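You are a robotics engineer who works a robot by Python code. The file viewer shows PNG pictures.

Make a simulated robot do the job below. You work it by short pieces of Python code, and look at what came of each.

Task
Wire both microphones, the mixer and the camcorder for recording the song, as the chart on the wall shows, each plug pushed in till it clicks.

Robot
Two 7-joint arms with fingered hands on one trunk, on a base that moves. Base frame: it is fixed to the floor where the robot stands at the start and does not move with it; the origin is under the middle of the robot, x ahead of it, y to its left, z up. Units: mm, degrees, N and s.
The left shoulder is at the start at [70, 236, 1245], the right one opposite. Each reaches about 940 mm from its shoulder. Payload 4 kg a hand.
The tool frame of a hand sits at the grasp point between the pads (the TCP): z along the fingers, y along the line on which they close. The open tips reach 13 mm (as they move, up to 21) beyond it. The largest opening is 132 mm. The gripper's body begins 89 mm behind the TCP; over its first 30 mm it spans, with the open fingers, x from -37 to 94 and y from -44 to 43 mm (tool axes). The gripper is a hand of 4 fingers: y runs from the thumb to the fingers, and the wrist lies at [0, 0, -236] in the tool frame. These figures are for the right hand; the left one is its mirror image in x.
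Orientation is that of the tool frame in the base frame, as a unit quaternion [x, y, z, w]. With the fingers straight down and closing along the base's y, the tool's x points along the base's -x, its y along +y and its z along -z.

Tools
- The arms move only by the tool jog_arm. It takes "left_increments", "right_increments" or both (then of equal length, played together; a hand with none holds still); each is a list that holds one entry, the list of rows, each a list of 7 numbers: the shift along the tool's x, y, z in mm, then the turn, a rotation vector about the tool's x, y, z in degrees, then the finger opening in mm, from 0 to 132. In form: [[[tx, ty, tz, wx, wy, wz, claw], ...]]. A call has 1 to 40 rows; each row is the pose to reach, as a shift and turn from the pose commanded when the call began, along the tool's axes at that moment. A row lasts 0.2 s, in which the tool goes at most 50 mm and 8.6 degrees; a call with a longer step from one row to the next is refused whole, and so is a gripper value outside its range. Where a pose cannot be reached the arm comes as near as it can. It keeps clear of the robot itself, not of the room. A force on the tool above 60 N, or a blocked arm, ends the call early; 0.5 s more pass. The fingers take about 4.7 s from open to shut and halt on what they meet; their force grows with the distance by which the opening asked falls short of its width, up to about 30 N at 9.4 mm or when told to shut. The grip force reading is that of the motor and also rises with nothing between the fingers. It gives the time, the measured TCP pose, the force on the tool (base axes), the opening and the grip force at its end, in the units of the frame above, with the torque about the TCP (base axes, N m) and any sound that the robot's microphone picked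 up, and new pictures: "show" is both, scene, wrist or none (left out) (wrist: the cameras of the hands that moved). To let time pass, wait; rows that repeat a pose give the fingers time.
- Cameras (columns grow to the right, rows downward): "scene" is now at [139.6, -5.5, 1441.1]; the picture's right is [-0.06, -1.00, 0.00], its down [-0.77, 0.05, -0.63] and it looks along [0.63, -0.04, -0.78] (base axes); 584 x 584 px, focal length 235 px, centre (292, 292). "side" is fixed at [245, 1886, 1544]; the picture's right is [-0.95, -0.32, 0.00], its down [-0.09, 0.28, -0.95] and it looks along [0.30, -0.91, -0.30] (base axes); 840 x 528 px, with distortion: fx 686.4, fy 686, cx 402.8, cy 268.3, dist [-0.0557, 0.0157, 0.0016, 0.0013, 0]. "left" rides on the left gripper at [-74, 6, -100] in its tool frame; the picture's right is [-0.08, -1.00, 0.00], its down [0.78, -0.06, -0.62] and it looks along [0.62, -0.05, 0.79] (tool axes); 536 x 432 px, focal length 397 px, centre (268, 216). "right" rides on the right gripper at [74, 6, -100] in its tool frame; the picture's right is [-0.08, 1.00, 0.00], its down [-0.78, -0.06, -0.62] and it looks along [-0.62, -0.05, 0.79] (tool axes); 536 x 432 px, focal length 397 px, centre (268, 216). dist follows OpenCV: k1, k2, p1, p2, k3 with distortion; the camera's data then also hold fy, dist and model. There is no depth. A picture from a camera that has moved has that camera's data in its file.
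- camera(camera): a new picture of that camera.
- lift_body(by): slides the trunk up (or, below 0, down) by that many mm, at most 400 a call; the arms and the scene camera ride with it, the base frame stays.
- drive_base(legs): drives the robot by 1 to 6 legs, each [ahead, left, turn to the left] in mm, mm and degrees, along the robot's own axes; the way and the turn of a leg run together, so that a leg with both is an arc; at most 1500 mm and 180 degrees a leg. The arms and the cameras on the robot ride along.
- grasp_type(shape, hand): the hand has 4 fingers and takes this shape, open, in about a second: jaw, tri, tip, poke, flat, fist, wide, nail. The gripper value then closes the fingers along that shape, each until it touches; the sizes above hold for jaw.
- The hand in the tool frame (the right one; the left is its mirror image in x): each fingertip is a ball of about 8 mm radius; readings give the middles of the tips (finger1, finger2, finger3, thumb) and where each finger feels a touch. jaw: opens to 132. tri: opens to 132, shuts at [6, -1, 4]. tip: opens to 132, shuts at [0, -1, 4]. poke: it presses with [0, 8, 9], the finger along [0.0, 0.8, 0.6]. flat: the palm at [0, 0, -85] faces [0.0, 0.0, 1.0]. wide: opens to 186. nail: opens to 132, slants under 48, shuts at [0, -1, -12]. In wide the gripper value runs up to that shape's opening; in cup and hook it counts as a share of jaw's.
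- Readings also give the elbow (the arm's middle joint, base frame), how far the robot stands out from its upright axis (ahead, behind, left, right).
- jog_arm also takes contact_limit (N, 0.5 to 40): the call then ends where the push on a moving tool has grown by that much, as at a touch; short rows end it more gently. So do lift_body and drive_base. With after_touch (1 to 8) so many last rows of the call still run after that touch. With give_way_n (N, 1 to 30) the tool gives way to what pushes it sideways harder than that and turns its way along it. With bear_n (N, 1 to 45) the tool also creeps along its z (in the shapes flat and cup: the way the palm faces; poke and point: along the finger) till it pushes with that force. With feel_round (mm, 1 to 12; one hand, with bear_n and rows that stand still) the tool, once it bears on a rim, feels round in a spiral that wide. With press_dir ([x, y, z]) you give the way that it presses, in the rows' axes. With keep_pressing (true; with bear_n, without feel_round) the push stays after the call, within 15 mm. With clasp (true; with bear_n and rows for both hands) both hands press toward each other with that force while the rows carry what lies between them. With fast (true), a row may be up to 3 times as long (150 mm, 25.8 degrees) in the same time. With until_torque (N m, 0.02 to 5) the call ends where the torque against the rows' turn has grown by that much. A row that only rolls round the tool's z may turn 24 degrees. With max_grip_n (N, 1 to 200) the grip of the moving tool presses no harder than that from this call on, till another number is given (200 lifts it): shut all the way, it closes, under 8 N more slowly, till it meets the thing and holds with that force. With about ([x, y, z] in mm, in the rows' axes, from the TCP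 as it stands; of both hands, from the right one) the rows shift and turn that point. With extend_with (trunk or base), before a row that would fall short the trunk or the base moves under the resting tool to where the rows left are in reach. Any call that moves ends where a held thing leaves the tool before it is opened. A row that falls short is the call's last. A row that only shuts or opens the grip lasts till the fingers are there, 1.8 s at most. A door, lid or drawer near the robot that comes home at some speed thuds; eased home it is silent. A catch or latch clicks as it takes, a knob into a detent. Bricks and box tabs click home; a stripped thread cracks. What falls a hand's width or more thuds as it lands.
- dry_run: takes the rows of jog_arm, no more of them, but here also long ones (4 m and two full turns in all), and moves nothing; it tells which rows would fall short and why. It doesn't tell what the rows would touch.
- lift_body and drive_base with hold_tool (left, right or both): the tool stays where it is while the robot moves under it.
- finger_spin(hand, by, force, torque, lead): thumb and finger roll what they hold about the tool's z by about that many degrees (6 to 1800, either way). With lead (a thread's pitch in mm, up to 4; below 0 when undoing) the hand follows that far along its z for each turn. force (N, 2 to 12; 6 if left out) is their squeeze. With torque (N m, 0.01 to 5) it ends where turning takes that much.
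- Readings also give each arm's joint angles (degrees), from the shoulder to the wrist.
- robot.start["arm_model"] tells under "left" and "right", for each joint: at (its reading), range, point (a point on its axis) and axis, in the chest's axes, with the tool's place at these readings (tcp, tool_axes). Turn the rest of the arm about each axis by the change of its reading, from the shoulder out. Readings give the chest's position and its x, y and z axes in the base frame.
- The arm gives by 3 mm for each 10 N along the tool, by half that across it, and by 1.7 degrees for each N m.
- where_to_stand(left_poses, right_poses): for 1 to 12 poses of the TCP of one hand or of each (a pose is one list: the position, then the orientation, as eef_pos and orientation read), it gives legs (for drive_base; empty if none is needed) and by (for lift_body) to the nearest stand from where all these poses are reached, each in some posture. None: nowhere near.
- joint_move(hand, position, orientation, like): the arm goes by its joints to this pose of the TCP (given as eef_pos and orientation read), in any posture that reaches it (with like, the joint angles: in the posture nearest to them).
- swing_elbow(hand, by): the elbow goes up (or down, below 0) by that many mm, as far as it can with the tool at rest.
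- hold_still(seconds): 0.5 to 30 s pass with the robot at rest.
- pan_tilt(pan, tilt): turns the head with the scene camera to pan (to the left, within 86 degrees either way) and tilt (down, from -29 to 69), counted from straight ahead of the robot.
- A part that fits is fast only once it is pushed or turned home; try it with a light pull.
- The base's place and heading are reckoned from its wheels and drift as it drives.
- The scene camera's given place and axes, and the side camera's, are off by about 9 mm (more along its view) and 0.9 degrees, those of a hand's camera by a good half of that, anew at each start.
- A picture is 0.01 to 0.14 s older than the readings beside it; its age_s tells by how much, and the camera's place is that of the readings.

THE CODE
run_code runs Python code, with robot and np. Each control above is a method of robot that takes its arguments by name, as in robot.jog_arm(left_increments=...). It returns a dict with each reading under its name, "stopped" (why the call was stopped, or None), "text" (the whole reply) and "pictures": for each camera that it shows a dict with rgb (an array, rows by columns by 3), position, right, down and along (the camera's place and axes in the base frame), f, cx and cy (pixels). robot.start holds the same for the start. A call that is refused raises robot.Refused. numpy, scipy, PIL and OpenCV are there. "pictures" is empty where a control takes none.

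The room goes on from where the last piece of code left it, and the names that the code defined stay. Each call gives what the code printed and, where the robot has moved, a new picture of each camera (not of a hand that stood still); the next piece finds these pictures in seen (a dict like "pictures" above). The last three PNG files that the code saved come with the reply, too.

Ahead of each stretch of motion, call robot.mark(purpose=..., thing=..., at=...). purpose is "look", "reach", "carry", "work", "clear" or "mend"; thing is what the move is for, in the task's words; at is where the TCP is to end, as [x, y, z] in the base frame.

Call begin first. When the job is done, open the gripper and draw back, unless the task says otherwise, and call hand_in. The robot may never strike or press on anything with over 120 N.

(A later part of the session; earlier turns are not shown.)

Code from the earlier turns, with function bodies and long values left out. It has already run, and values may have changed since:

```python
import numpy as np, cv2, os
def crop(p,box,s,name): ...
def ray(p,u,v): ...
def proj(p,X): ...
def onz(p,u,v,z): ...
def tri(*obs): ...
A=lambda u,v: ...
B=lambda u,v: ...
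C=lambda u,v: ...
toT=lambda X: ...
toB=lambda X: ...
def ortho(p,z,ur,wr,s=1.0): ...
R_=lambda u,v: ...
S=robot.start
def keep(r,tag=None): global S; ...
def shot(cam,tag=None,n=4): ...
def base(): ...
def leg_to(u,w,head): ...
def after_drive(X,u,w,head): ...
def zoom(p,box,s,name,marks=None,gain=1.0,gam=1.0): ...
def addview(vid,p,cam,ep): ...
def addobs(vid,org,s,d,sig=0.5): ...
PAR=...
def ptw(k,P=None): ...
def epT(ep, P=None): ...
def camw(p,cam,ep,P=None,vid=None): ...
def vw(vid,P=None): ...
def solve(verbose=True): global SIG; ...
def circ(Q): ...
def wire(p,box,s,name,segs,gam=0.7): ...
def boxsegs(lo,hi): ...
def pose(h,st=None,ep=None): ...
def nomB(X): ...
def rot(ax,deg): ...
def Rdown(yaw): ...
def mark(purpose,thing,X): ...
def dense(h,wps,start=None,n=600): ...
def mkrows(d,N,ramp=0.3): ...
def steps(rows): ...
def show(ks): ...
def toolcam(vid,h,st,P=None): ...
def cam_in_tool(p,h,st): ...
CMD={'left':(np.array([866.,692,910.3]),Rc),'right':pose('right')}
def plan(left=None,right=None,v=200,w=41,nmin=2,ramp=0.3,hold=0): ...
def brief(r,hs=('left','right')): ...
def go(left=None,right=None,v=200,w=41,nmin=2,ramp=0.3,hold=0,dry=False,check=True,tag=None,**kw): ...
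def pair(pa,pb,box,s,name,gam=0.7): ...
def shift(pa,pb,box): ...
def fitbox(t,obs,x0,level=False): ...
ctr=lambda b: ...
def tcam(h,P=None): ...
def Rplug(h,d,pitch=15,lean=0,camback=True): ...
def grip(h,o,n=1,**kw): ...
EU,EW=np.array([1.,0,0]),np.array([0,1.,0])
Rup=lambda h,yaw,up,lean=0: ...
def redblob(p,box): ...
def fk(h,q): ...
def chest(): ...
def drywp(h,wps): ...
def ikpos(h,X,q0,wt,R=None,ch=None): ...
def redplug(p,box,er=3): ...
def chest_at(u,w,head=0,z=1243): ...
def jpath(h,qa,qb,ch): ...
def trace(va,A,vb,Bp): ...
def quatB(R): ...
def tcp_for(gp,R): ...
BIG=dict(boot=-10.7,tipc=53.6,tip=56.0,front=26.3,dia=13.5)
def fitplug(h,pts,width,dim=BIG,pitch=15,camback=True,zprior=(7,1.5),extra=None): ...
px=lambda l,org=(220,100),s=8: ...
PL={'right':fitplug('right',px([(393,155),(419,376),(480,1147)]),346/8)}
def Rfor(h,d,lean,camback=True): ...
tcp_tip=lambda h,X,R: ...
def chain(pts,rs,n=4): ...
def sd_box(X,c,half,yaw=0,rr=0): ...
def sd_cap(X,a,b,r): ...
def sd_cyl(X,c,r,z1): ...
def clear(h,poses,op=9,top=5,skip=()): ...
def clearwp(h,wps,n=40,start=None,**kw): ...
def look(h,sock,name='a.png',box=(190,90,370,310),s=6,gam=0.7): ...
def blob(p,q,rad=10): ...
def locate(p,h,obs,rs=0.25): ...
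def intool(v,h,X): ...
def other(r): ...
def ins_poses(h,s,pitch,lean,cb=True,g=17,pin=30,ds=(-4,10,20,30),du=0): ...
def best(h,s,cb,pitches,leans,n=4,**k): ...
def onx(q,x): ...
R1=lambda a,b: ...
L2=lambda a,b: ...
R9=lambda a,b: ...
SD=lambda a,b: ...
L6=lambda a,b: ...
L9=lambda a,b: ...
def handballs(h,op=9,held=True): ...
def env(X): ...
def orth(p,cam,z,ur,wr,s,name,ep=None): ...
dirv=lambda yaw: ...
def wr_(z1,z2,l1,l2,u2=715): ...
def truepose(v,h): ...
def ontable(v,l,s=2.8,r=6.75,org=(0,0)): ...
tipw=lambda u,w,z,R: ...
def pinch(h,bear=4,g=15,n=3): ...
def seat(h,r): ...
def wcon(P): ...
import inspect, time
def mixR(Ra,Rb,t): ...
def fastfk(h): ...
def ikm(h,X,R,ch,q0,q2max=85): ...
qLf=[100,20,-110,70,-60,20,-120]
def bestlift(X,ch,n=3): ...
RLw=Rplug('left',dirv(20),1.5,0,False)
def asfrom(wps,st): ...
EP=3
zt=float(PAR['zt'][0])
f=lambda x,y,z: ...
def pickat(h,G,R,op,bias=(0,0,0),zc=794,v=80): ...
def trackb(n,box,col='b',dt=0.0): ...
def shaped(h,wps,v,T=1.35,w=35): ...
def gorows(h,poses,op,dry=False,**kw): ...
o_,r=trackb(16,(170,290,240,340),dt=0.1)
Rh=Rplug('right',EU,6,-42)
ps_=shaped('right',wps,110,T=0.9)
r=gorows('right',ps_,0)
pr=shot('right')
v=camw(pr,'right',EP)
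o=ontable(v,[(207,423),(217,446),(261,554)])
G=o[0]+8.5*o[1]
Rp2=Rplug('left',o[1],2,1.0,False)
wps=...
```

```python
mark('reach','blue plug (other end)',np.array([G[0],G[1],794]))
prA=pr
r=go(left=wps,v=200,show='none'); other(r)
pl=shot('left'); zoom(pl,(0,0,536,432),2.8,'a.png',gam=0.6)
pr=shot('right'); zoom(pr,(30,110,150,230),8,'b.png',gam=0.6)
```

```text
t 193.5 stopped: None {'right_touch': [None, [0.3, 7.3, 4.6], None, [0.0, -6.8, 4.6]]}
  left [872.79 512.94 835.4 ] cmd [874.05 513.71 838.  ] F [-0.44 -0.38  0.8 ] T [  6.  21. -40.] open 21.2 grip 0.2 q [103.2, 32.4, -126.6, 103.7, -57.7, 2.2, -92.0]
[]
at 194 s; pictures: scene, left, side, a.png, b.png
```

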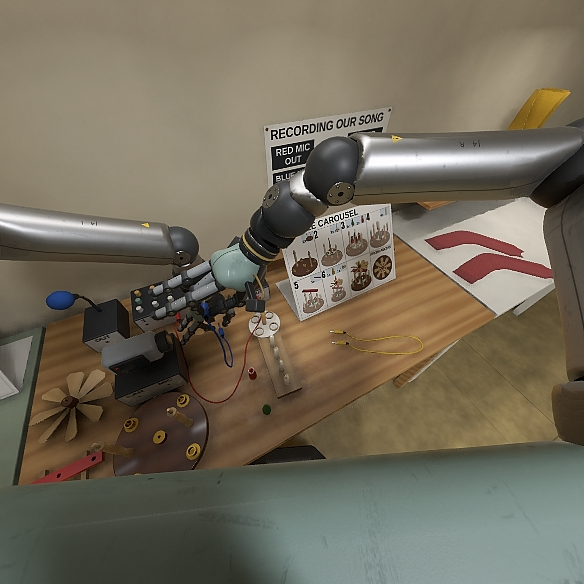

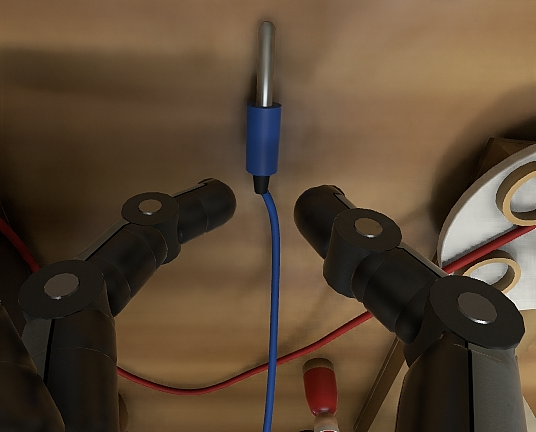

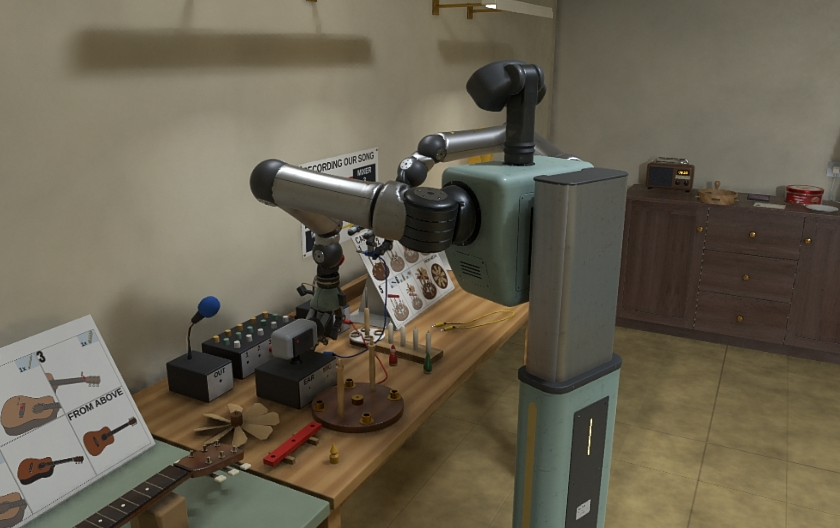

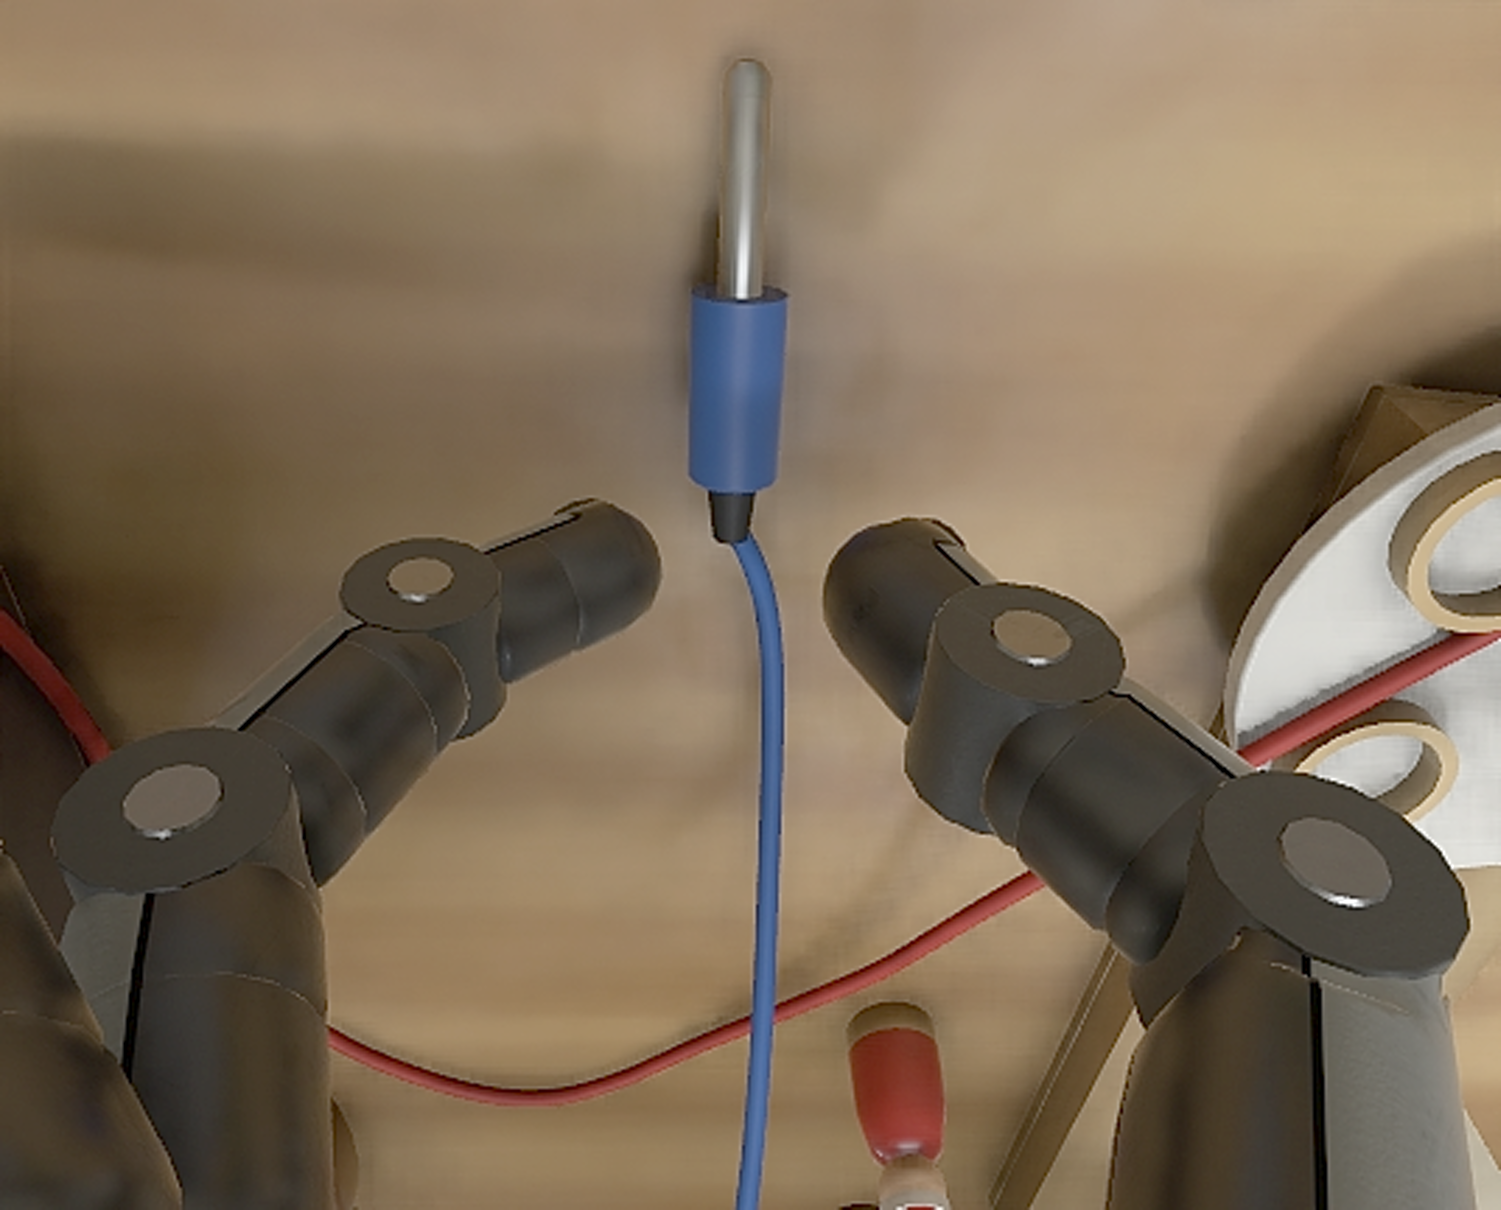

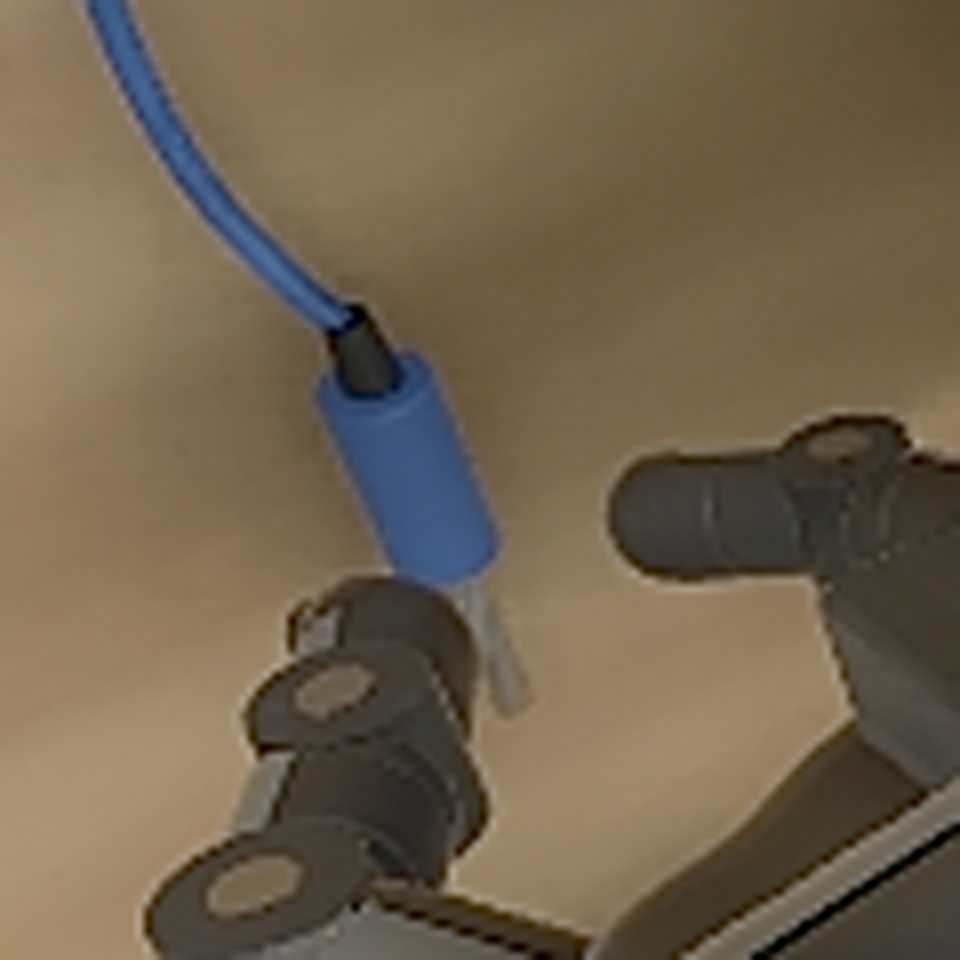

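```python
vl=camw(pl,'left',EP); vr=camw(pr,'right',EP)
A=px([(729,535),(733,475),(747,83)],(0,0),2.8); B=px([(346,322),(374,385),(508,693)],(30,110),8)
Tq=[tri((vl,*a),(vr,*b)) for a,b in zip(A,B)]; print(Tq)
print(onz(vl,*px([(740,293)],(0,0),2.8)[0],zt+6.75),onz(vl,*A[1],zt+9.8),onz(vl,*A[2],zt+3.2))
print(truepose(vl,'left')[0])
```

```text
[(array([856.28, 515.01, 792.59]), array([0.51, 0.51])), (array([866.09, 514.64, 791.16]), array([0.72, 0.72])), (array([919.48, 513.22, 783.88]), array([0.86, 0.86]))]
[893.76 513.1  788.9 ] [866.69 513.94 791.95] [919.95 512.41 785.35]
[874.44 512.71 837.12]
at 194 s; pictures: none, as the robot has not moved
```

```python
Rp2=Rplug('left',dirv(-2),-1.5,0.7,False)
G=np.array([875.0,513.7,791.])
Xp=pickat('left',G,Rp2,20,(-0.3,1.0,0))
X=Xp.copy(); X[2]=792
r=go(left=[(X,Rp2,20)],v=12,contact_limit=3.5,show='none'); other(r)
pl=shot('left'); zoom(pl,(150,40,390,300),5,'a.png',gam=0.6)
```

```text
t 194.7 stopped: None {'right_touch': [None, [0.2, 6.1, 5.7], None, [-0.6, -6.8, 5.0]]}
  left [874.24 513.38 797.8 ] cmd [874.87 515.76 800.  ] F [-0.08 -0.12 -0.6 ] T [  2. -10.  30.] open 21.2 grip 0.1 q [98.2, 30.9, -127.3, 97.6, -55.6, 4.1, -93.8]
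[]
t 196.2 stopped: stopped in row 5 (left hand): the force on the tool changed by as much as was asked; the commanded pose now lies on the row's line, as far along as the tool got {'left_touch': [None, [-5.8, 16.4, 14.0], None, [-6.4, -21.7, 15.2]], 'right_touch': [None, [0.2, 6.4, 5.2], None, [0.1, -7.0, 5.0]], 'stopped in row 5 (left hand)': "the force on the tool changed by as much as was asked; the commanded pose now lies on the row's line, as far along as the tool got"}
  left [873.83 514.02 794.4 ] cmd [873.83 514.02 794.4 ] F [-0.05 -0.31  2.6 ] T [ 23. -16.  50.] open 19.1 grip 0.1 q [97.7, 30.8, -127.3, 97.3, -55.3, 3.8, -94.0]
["stopped in row 5 (left hand): the force on the tool changed by as much as was asked; the commanded pose now lies on the row's line, as far along as the tool got"]
at 196 s; pictures: scene, left, side, a.png
```

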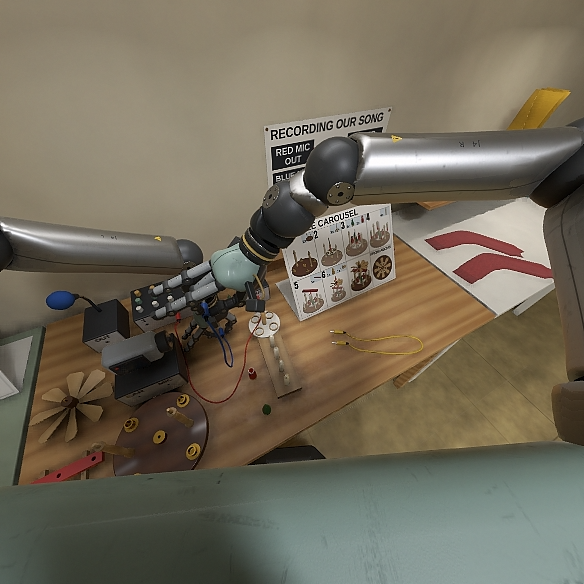

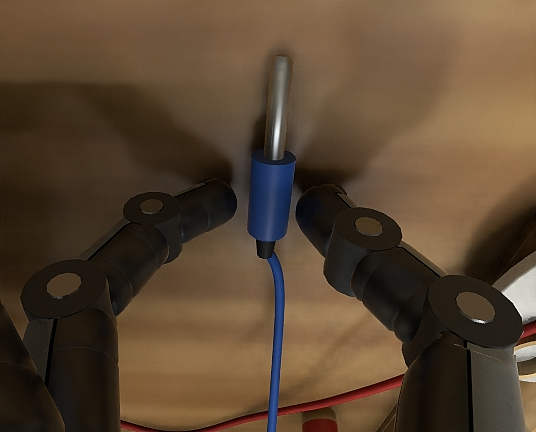

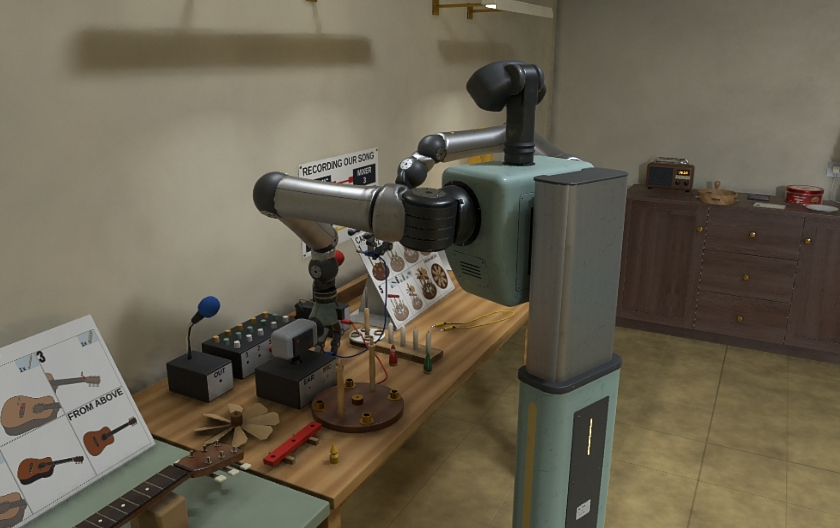

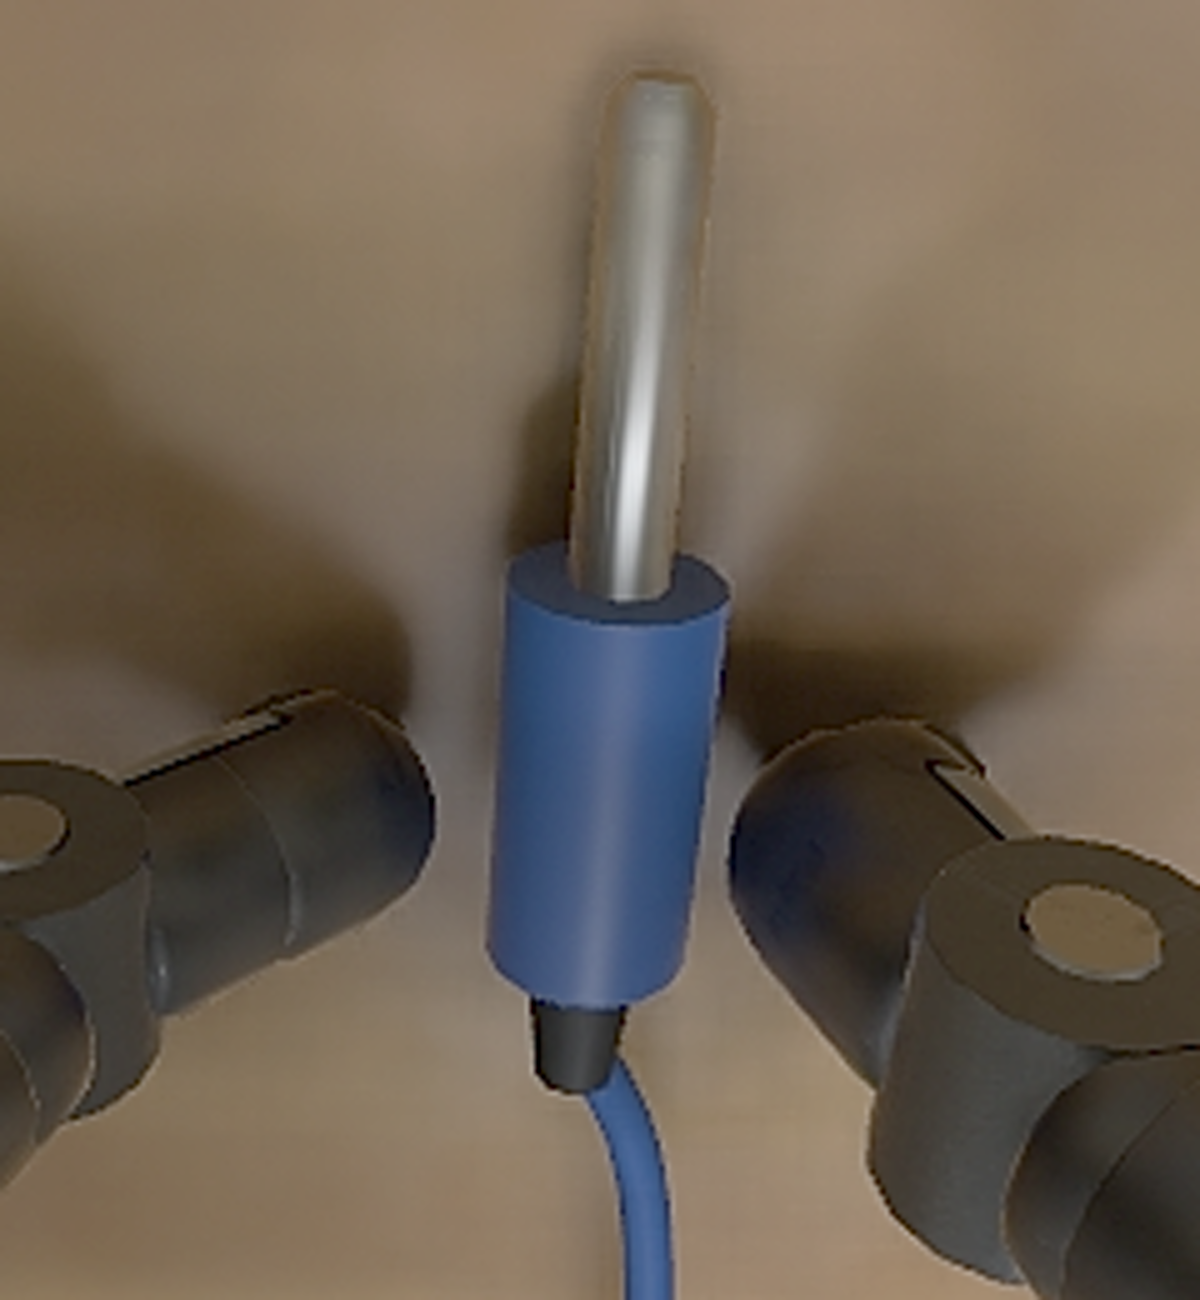

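```python
r=pinch('left',bear=3.5)
pl=shot('left'); zoom(pl,(150,40,390,300),5,'a.png',gam=0.6)
pr=shot('right'); zoom(pr,(30,110,150,230),8,'b.png',gam=0.6)
```

```text
t 198.2 stopped: None {'left_touch': [None, [-0.2, 6.8, 3.9], None, [-1.4, -8.2, 3.6]], 'right_touch': [None, [0.6, 7.1, 5.0], None, [0.6, -6.1, 6.1]]}
  left [873.75 513.91 794.3 ] cmd [873.75 513.91 794.3 ] F [ 0.04 -0.04  2.95] T [ -6. -21. -30.] open 11.6 grip 14.9 q [97.6, 30.8, -127.3, 97.3, -55.2, 3.7, -94.0]
  tips [-1.1 11.4  4.1] [ -0.3 -14.4   3.3] apart 25.8 angles [-2, 3]
at 198 s; pictures: scene, left, side, a.png, b.png
```

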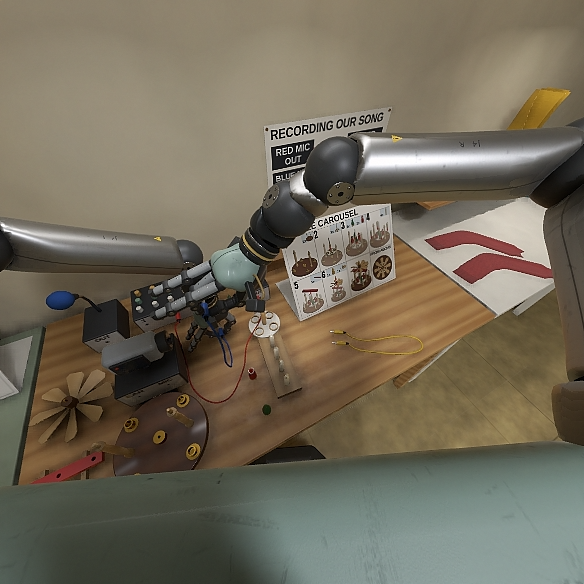

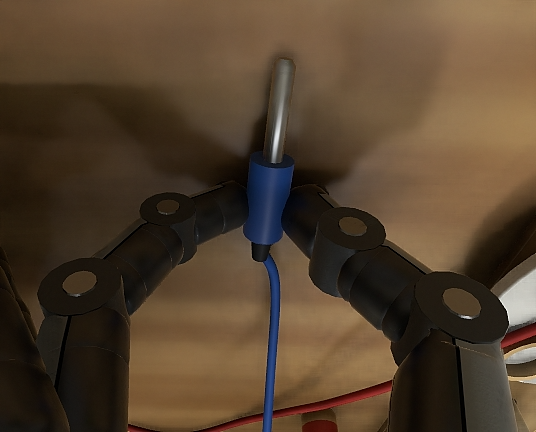

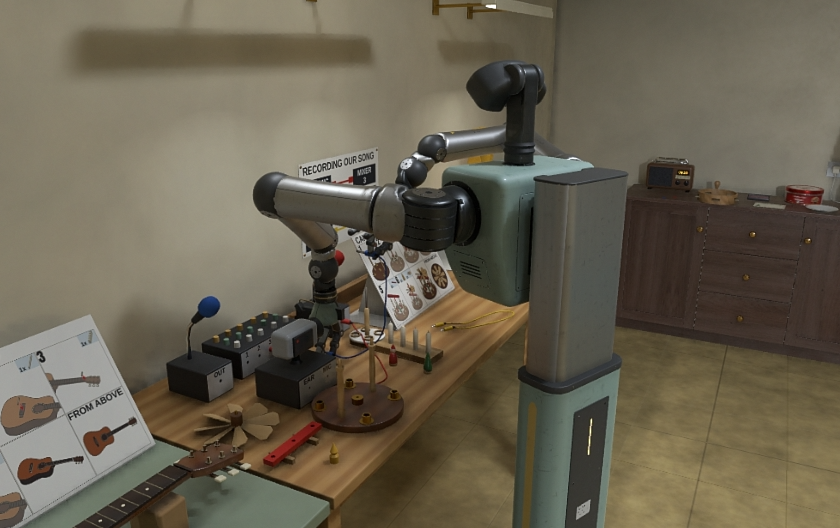

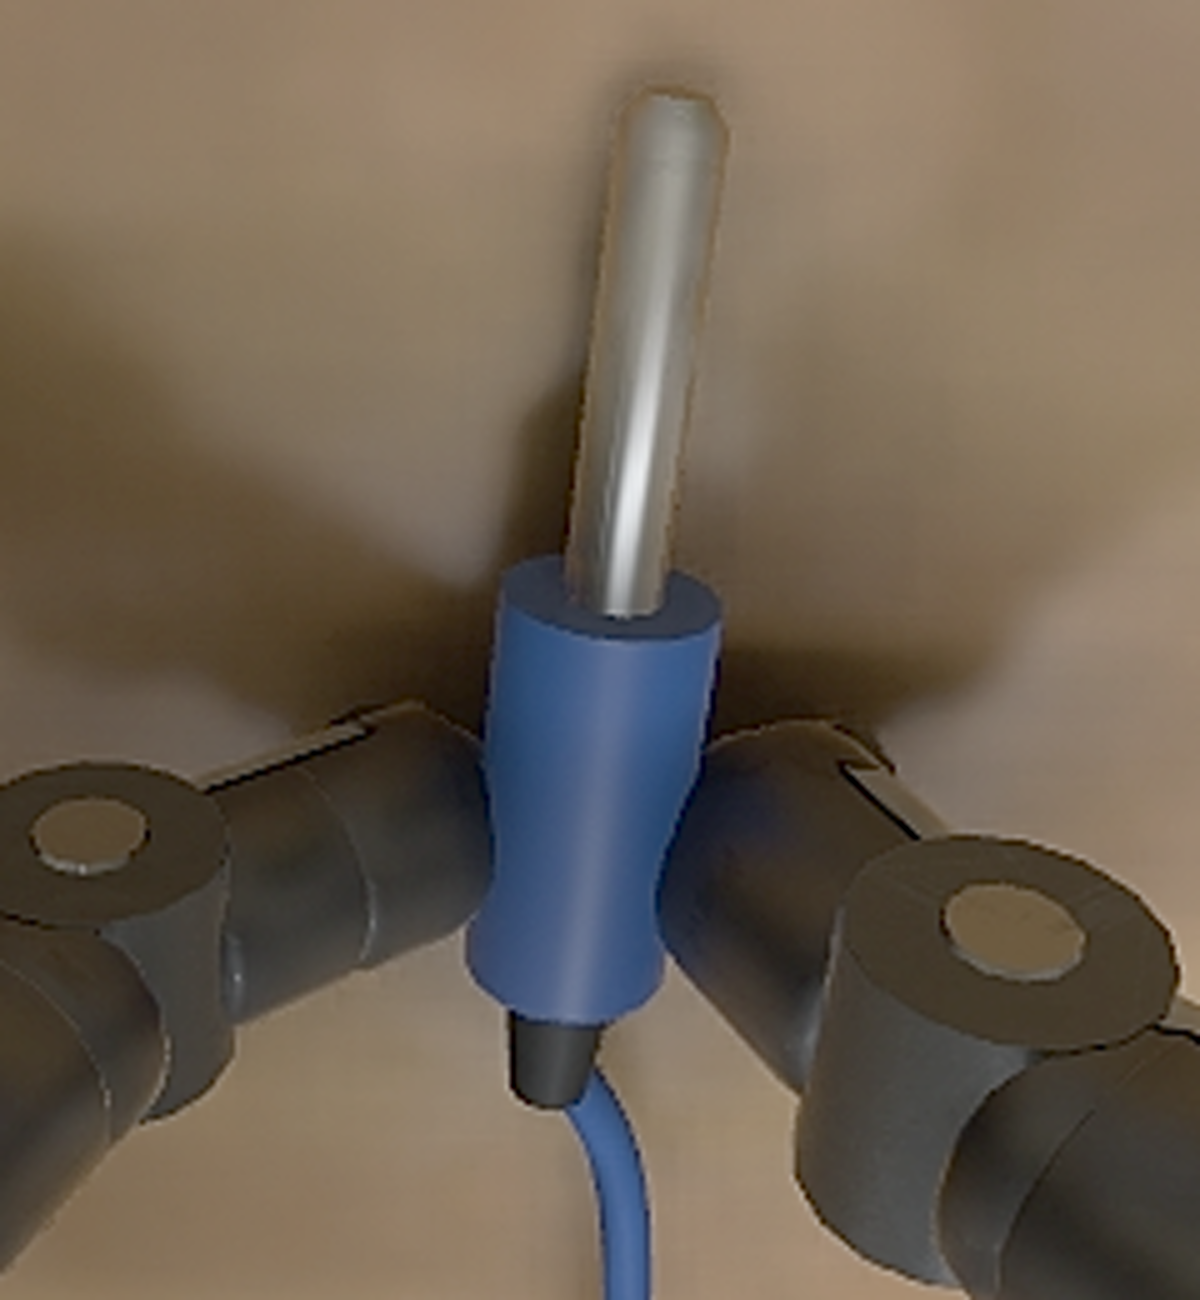

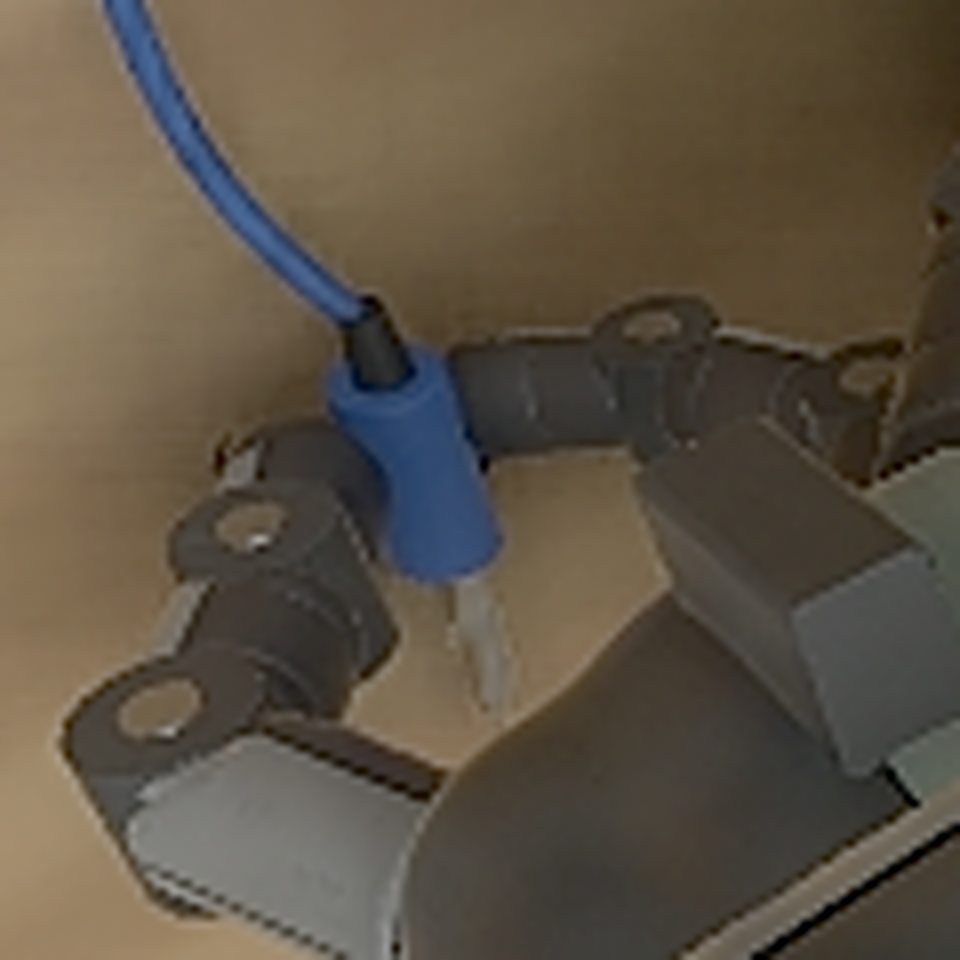

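```python
PL['left']=fitplug('left',px([(550,1085),(565,968),(671,139)],(150,40),5),199/5,BIG,6,False,(4,0.7))
print(PL['left']); c=tcam('left')
print('front px',(proj(c,PL['left']['front'])-[150,40])*5,'tip',(proj(c,PL['left']['tip'])-[150,40])*5)
vl=camw(pl,'left',EP); Xt,Rt=truepose(vl,'left'); print(Xt,Xt+Rt@PL['left']['tip'],Xt+Rt@PL['left']['front'],Rt@PL['left']['d'])
s1=ptw('mx.s1'); print(s1,PAR['mx'],PAR['cc2'],S['left_fingertips'])
for le in(-32,-35,-37,-39):
    R1=Rfor('left',EU,le,False)
    print(le,clear('left',[(tcp_tip('left',s1+[d,0,0],R1),R1) for d in(-5,10,20,30)],op=12,top=6),ikm('left',tcp_tip('left',s1,R1),R1,chest(),qLf)[0])
print([(b[0],np.round(b[1]).tolist(),b[2]) for b in handballs('left',12) if b[0] in('side+1','side-1','cam','plug','pin')])
```

```text
rear [8.34 0.51 2.64] pitch,yaw [ 5.06 -1.45] grip from front 17.9 z at pinch 3.4 res [-0.17  1.37  0.24 -2.   -0.06  0.47  0.43 -0.89 -0.19]
{'rear': array([8.34, 0.51, 2.64]), 'd': array([-1.  , -0.03,  0.09]), 'tip': array([-47.42,  -0.91,   7.58]), 'front': array([-17.85,  -0.15,   4.96]), 'dim': {'boot': -10.7, 'tipc': 53.6, 'tip': 56.0, 'front': 26.3, 'dia': 13.5}}
front px [610.85 609.26] tip [676.96  92.32]
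[874.47 514.55 794.48] [921.61 511.74 785.73] [892.16 513.64 789.08] [ 0.99 -0.06 -0.11]
[986.12 708.73 819.92] [986.31 609.3    0.11] [769.91 713.07  -1.19] [[-23.0, 93.6, -5.2], [-1.1, 11.4, 4.1], [23.1, 94.7, -5.3], [-0.3, -14.4, 3.3]]
-32 [(4.6, 'bm', 'side+1', 2), (5.6, 'cc', 'side-1', 0), (7.6, 'mx', 'thumb', 3), (11.3, 'plug mx.s3', 'thumb', 2), (13.6, 'lens', 'palm', 0), (19.1, 'cambody', 'palm', 0)] 7.450202927261752
-35 [(7.6, 'mx', 'thumb', 3), (8.1, 'bm', 'side+1', 3), (8.2, 'cc', 'side-1', 0), (9.1, 'plug mx.s3', 'thumb', 2), (14.9, 'lens', 'palm', 0), (19.6, 'table', 'thumb', 0)] 6.134779239075915
-37 [(7.6, 'mx', 'thumb', 3), (7.9, 'plug mx.s3', 'thumb', 2), (10.1, 'cc', 'side-1', 0), (10.6, 'bm', 'side+1', 3), (16.1, 'lens', 'palm', 0), (19.2, 'table', 'thumb', 0)] 5.244037316258119
-39 [(6.9, 'plug mx.s3', 'thumb', 2), (7.6, 'mx', 'thumb', 3), (12.1, 'cc', 'side-1', 0), (13.1, 'bm', 'side+1', 3), (17.3, 'lens', 'palm', 0), (18.8, 'table', 'thumb', 0)] 4.338282724984618
[('side-1', [22.0, 83.0, 2.0], np.float64(8.0)), ('side-1', [22.0, 80.0, -5.0], np.float64(8.5)), ('side-1', [22.0, 76.0, -13.0], np.float64(9.0)), ('side-1', [22.0, 73.0, -20.0], np.float64(9.5)), ('side-1', [22.0, 73.0, -20.0], np.float64(9.5)), ('side-1', [22.0, 68.0, -29.0], np.float64(9.833333333333334)), ('side-1', [22.0, 63.0, -39.0], np.float64(10.166666666666666)), ('side-1', [22.0, 58.0, -48.0], np.float64(10.5)), ('side-1', [22.0, 58.0, -48.0], np.float64(10.5)), ('side-1', [22.0, 46.0, -64.0], np.float64(10.333333333333334)), ('side-1', [22.0, 34.0, -79.0], np.float64(10.166666666666666)), ('side-1', [22.0, 22.0, -95.0], np.float64(10.0)), ('side+1', [-22.0, 83.0, 2.0], np.float64(8.0)), ('side+1', [-22.0, 80.0, -5.0], np.float64(8.5)), ('side+1', [-22.0, 76.0, -13.0], np.float64(9.0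)), ('side+1', [-22.0, 73.0, -20.0], np.float64(9.5)), ('side+1', [-22.0, 73.0, -20.0], np.float64(9.5)), ('side+1', [-22.0, 68.0, -29.0], np.float64(9.833333333333334)), ('side+1', [-22.0, 63.0, -39.0], np.float64(10.166666666666666)), ('side+1', [-22.0, 58.0, -48.0], np.float64(10.5)), ('side+1', [-22.0, 58.0, -48.0], np.float64(10.5)), ('side+1', [-22.0, 46.0, -64.0], np.float64(10.333333333333334)), ('side+1', [-22.0, 34.0, -79.0], np.float64(10.166666666666666)), ('side+1', [-22.0, 22.0, -95.0], np.float64(10.0)), ('cam', [-81, 6, -109], 19), ('cam', [-60, 6, -116], 9), ('cam', [-45, 6, -120], 9)]
at 198 s; pictures: none, as the robot has not moved
```

```python
_hb=globals().get('_hb',handballs)
SIDEY={'left':94,'right':90}
def handballs(h,op=9,held=True):
    out=[]; y=103 if op>=17 else SIDEY[h]
    for b in _hb(h,op,held):
        if b[0].startswith('side'):
            out.append(b)
    tipy=max(b[1][1] for b in out); a=np.arcsin((y-22)/114.5)-np.arcsin(min(1,(tipy-22)/114.5)); res=[]
    for b in _hb(h,op,held):
        if b[0].startswith('side'):
            p=np.array(b[1],float); dy,dz=p[1]-22,p[2]+95
            b=(b[0],np.array([p[0],22+dy*np.cos(a)+dz*np.sin(a),-95-dy*np.sin(a)+dz*np.cos(a)]),b[2])
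        res.append(b)
    if op<17 and HELD.get(h):
        P_=PL[h]
        for t,r_ in((-8,4),(2,7),(12,7),(22,7),(P_['dim']['tip']-14,3.2),(P_['dim']['tip']-3,3.2)): res.append(('held',P_['rear']+t*P_['d'],r_))
    return res
HELD={'left':True,'right':True}
d1=dirv(0.1); R1=Rfor('left',d1,-35,False)
D=tcp_tip('left',s1+[-7,0,0],R1)
wl=[(np.array([888,532,842.]),mixR(Rp2,R1,0.3),0),(np.array([926,625,882.]),R1,0),(D+[0,-8,42],R1,0),(D+[0,0,12],R1,0)]
wr=[(np.array([775,470,978.]),Rh,0)]
print(D,clearwp('left',wl+[(D,R1,0)],op=12,n=80,top=8)); print(clearwp('right',wr,op=12,top=3))
go(left=wl,right=wr,v=130,dry=True)
```

```text
[931.21 706.46 822.51] [(-1.1, 'table', 'finger', 0), (6.6, 'mx', 'held', 76), (8.7, 'cc', 'side-1', 13), (13.2, 'lens', 'palm', 76), (17.5, 'cambody', 'side-1', 27), (17.6, 'plug mx.s3', 'thumb', 79), (28.0, 'knobs', 'held', 76), (30.3, 'bm', 'side+1', 79)]
[(64.7, 'needle', 'thumb', 39), (106.0, 'spindle', 'thumb', 39), (110.3, 'candle4', 'thumb', 39)]
['every row is in reach']
at 198 s; pictures: scene, side
```

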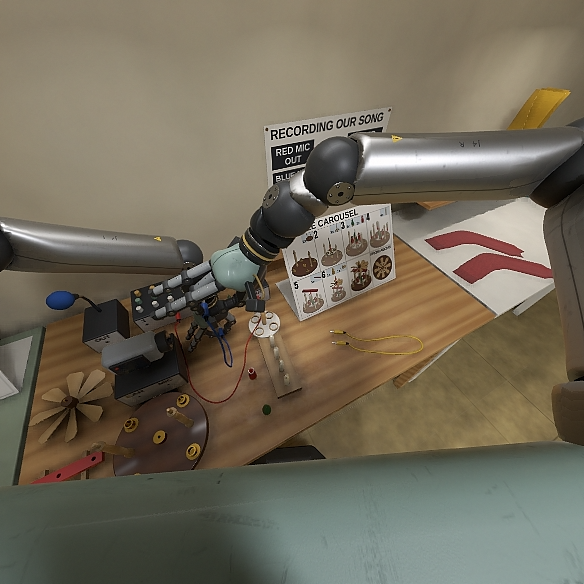

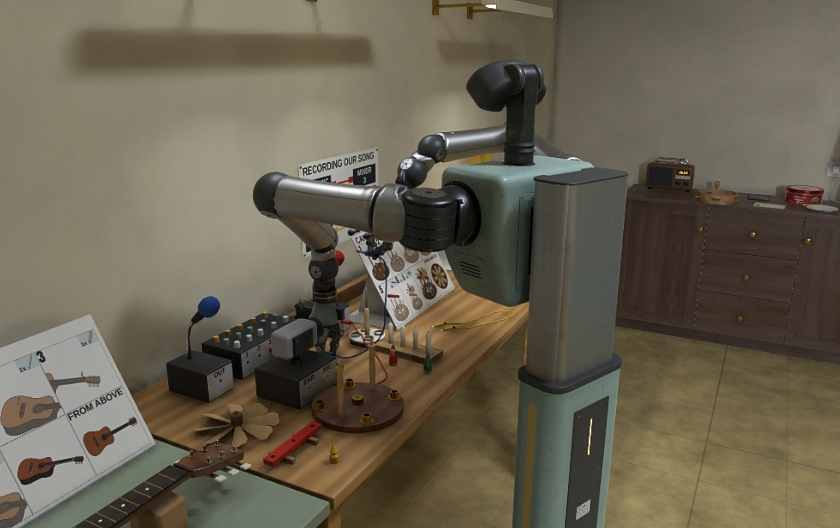

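```python
wl=[(np.array([890,522,850.]),mixR(Rp2,R1,0.4),0),(np.array([926,625,885.]),R1,0),(D+[-2,-14,50],R1,0),(D+[-2,0,26],R1,0)]
wr=[(np.array([778,472,980.]),Rh,0)]
print(clearwp('left',wl,op=12,n=80,top=6))
mark('carry','blue plug to mixer 1',D)
r=go(left=wl,right=wr,v=120,show='none'); other(r)
pl=shot('left'); zoom(pl,(0,0,536,432),2.8,'a.png',gam=0.55)
pr=shot('right'); zoom(pr,(0,0,536,432),2.8,'b.png',gam=0.55)
pd=shot('side'); zoom(pd,(190,280,350,420),7,'c.png',gam=0.6)
```

```text
[(-1.1, 'table', 'finger', 0), (8.6, 'mx', 'held', 79), (11.1, 'cc', 'held', 79), (11.6, 'lens', 'palm', 79), (19.7, 'cambody', 'palm', 79), (30.0, 'knobs', 'held', 79)]
t 201.5 stopped: None {'left_touch': [None, [-0.4, 7.3, 3.8], None, [-0.1, -7.2, 4.0]], 'right_touch': [None, [0.5, 7.2, 4.9], None, [0.1, -6.6, 5.4]]}
  left [931.19 706.42 849.1 ] cmd [929.21 706.46 848.51] F [-0.05 -0.31  0.8 ] T [-22.  67.  20.] open 11.9 grip 14.9 q [106.1, 22.1, -145.9, 93.2, -75.5, 6.6, -93.9]
  right [776.44 472.64 981.4 ] cmd [778. 472. 980.] F [-0.2  -0.04 -0.2 ] T [ 38.  17. -20.] open 11.0 grip 15.3 q [97.1, 25.2, -104.3, 107.3, -36.3, 17.3, 68.5]
[]
at 203 s; pictures: scene, right, left, side, a.png, b.png, c.png
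```

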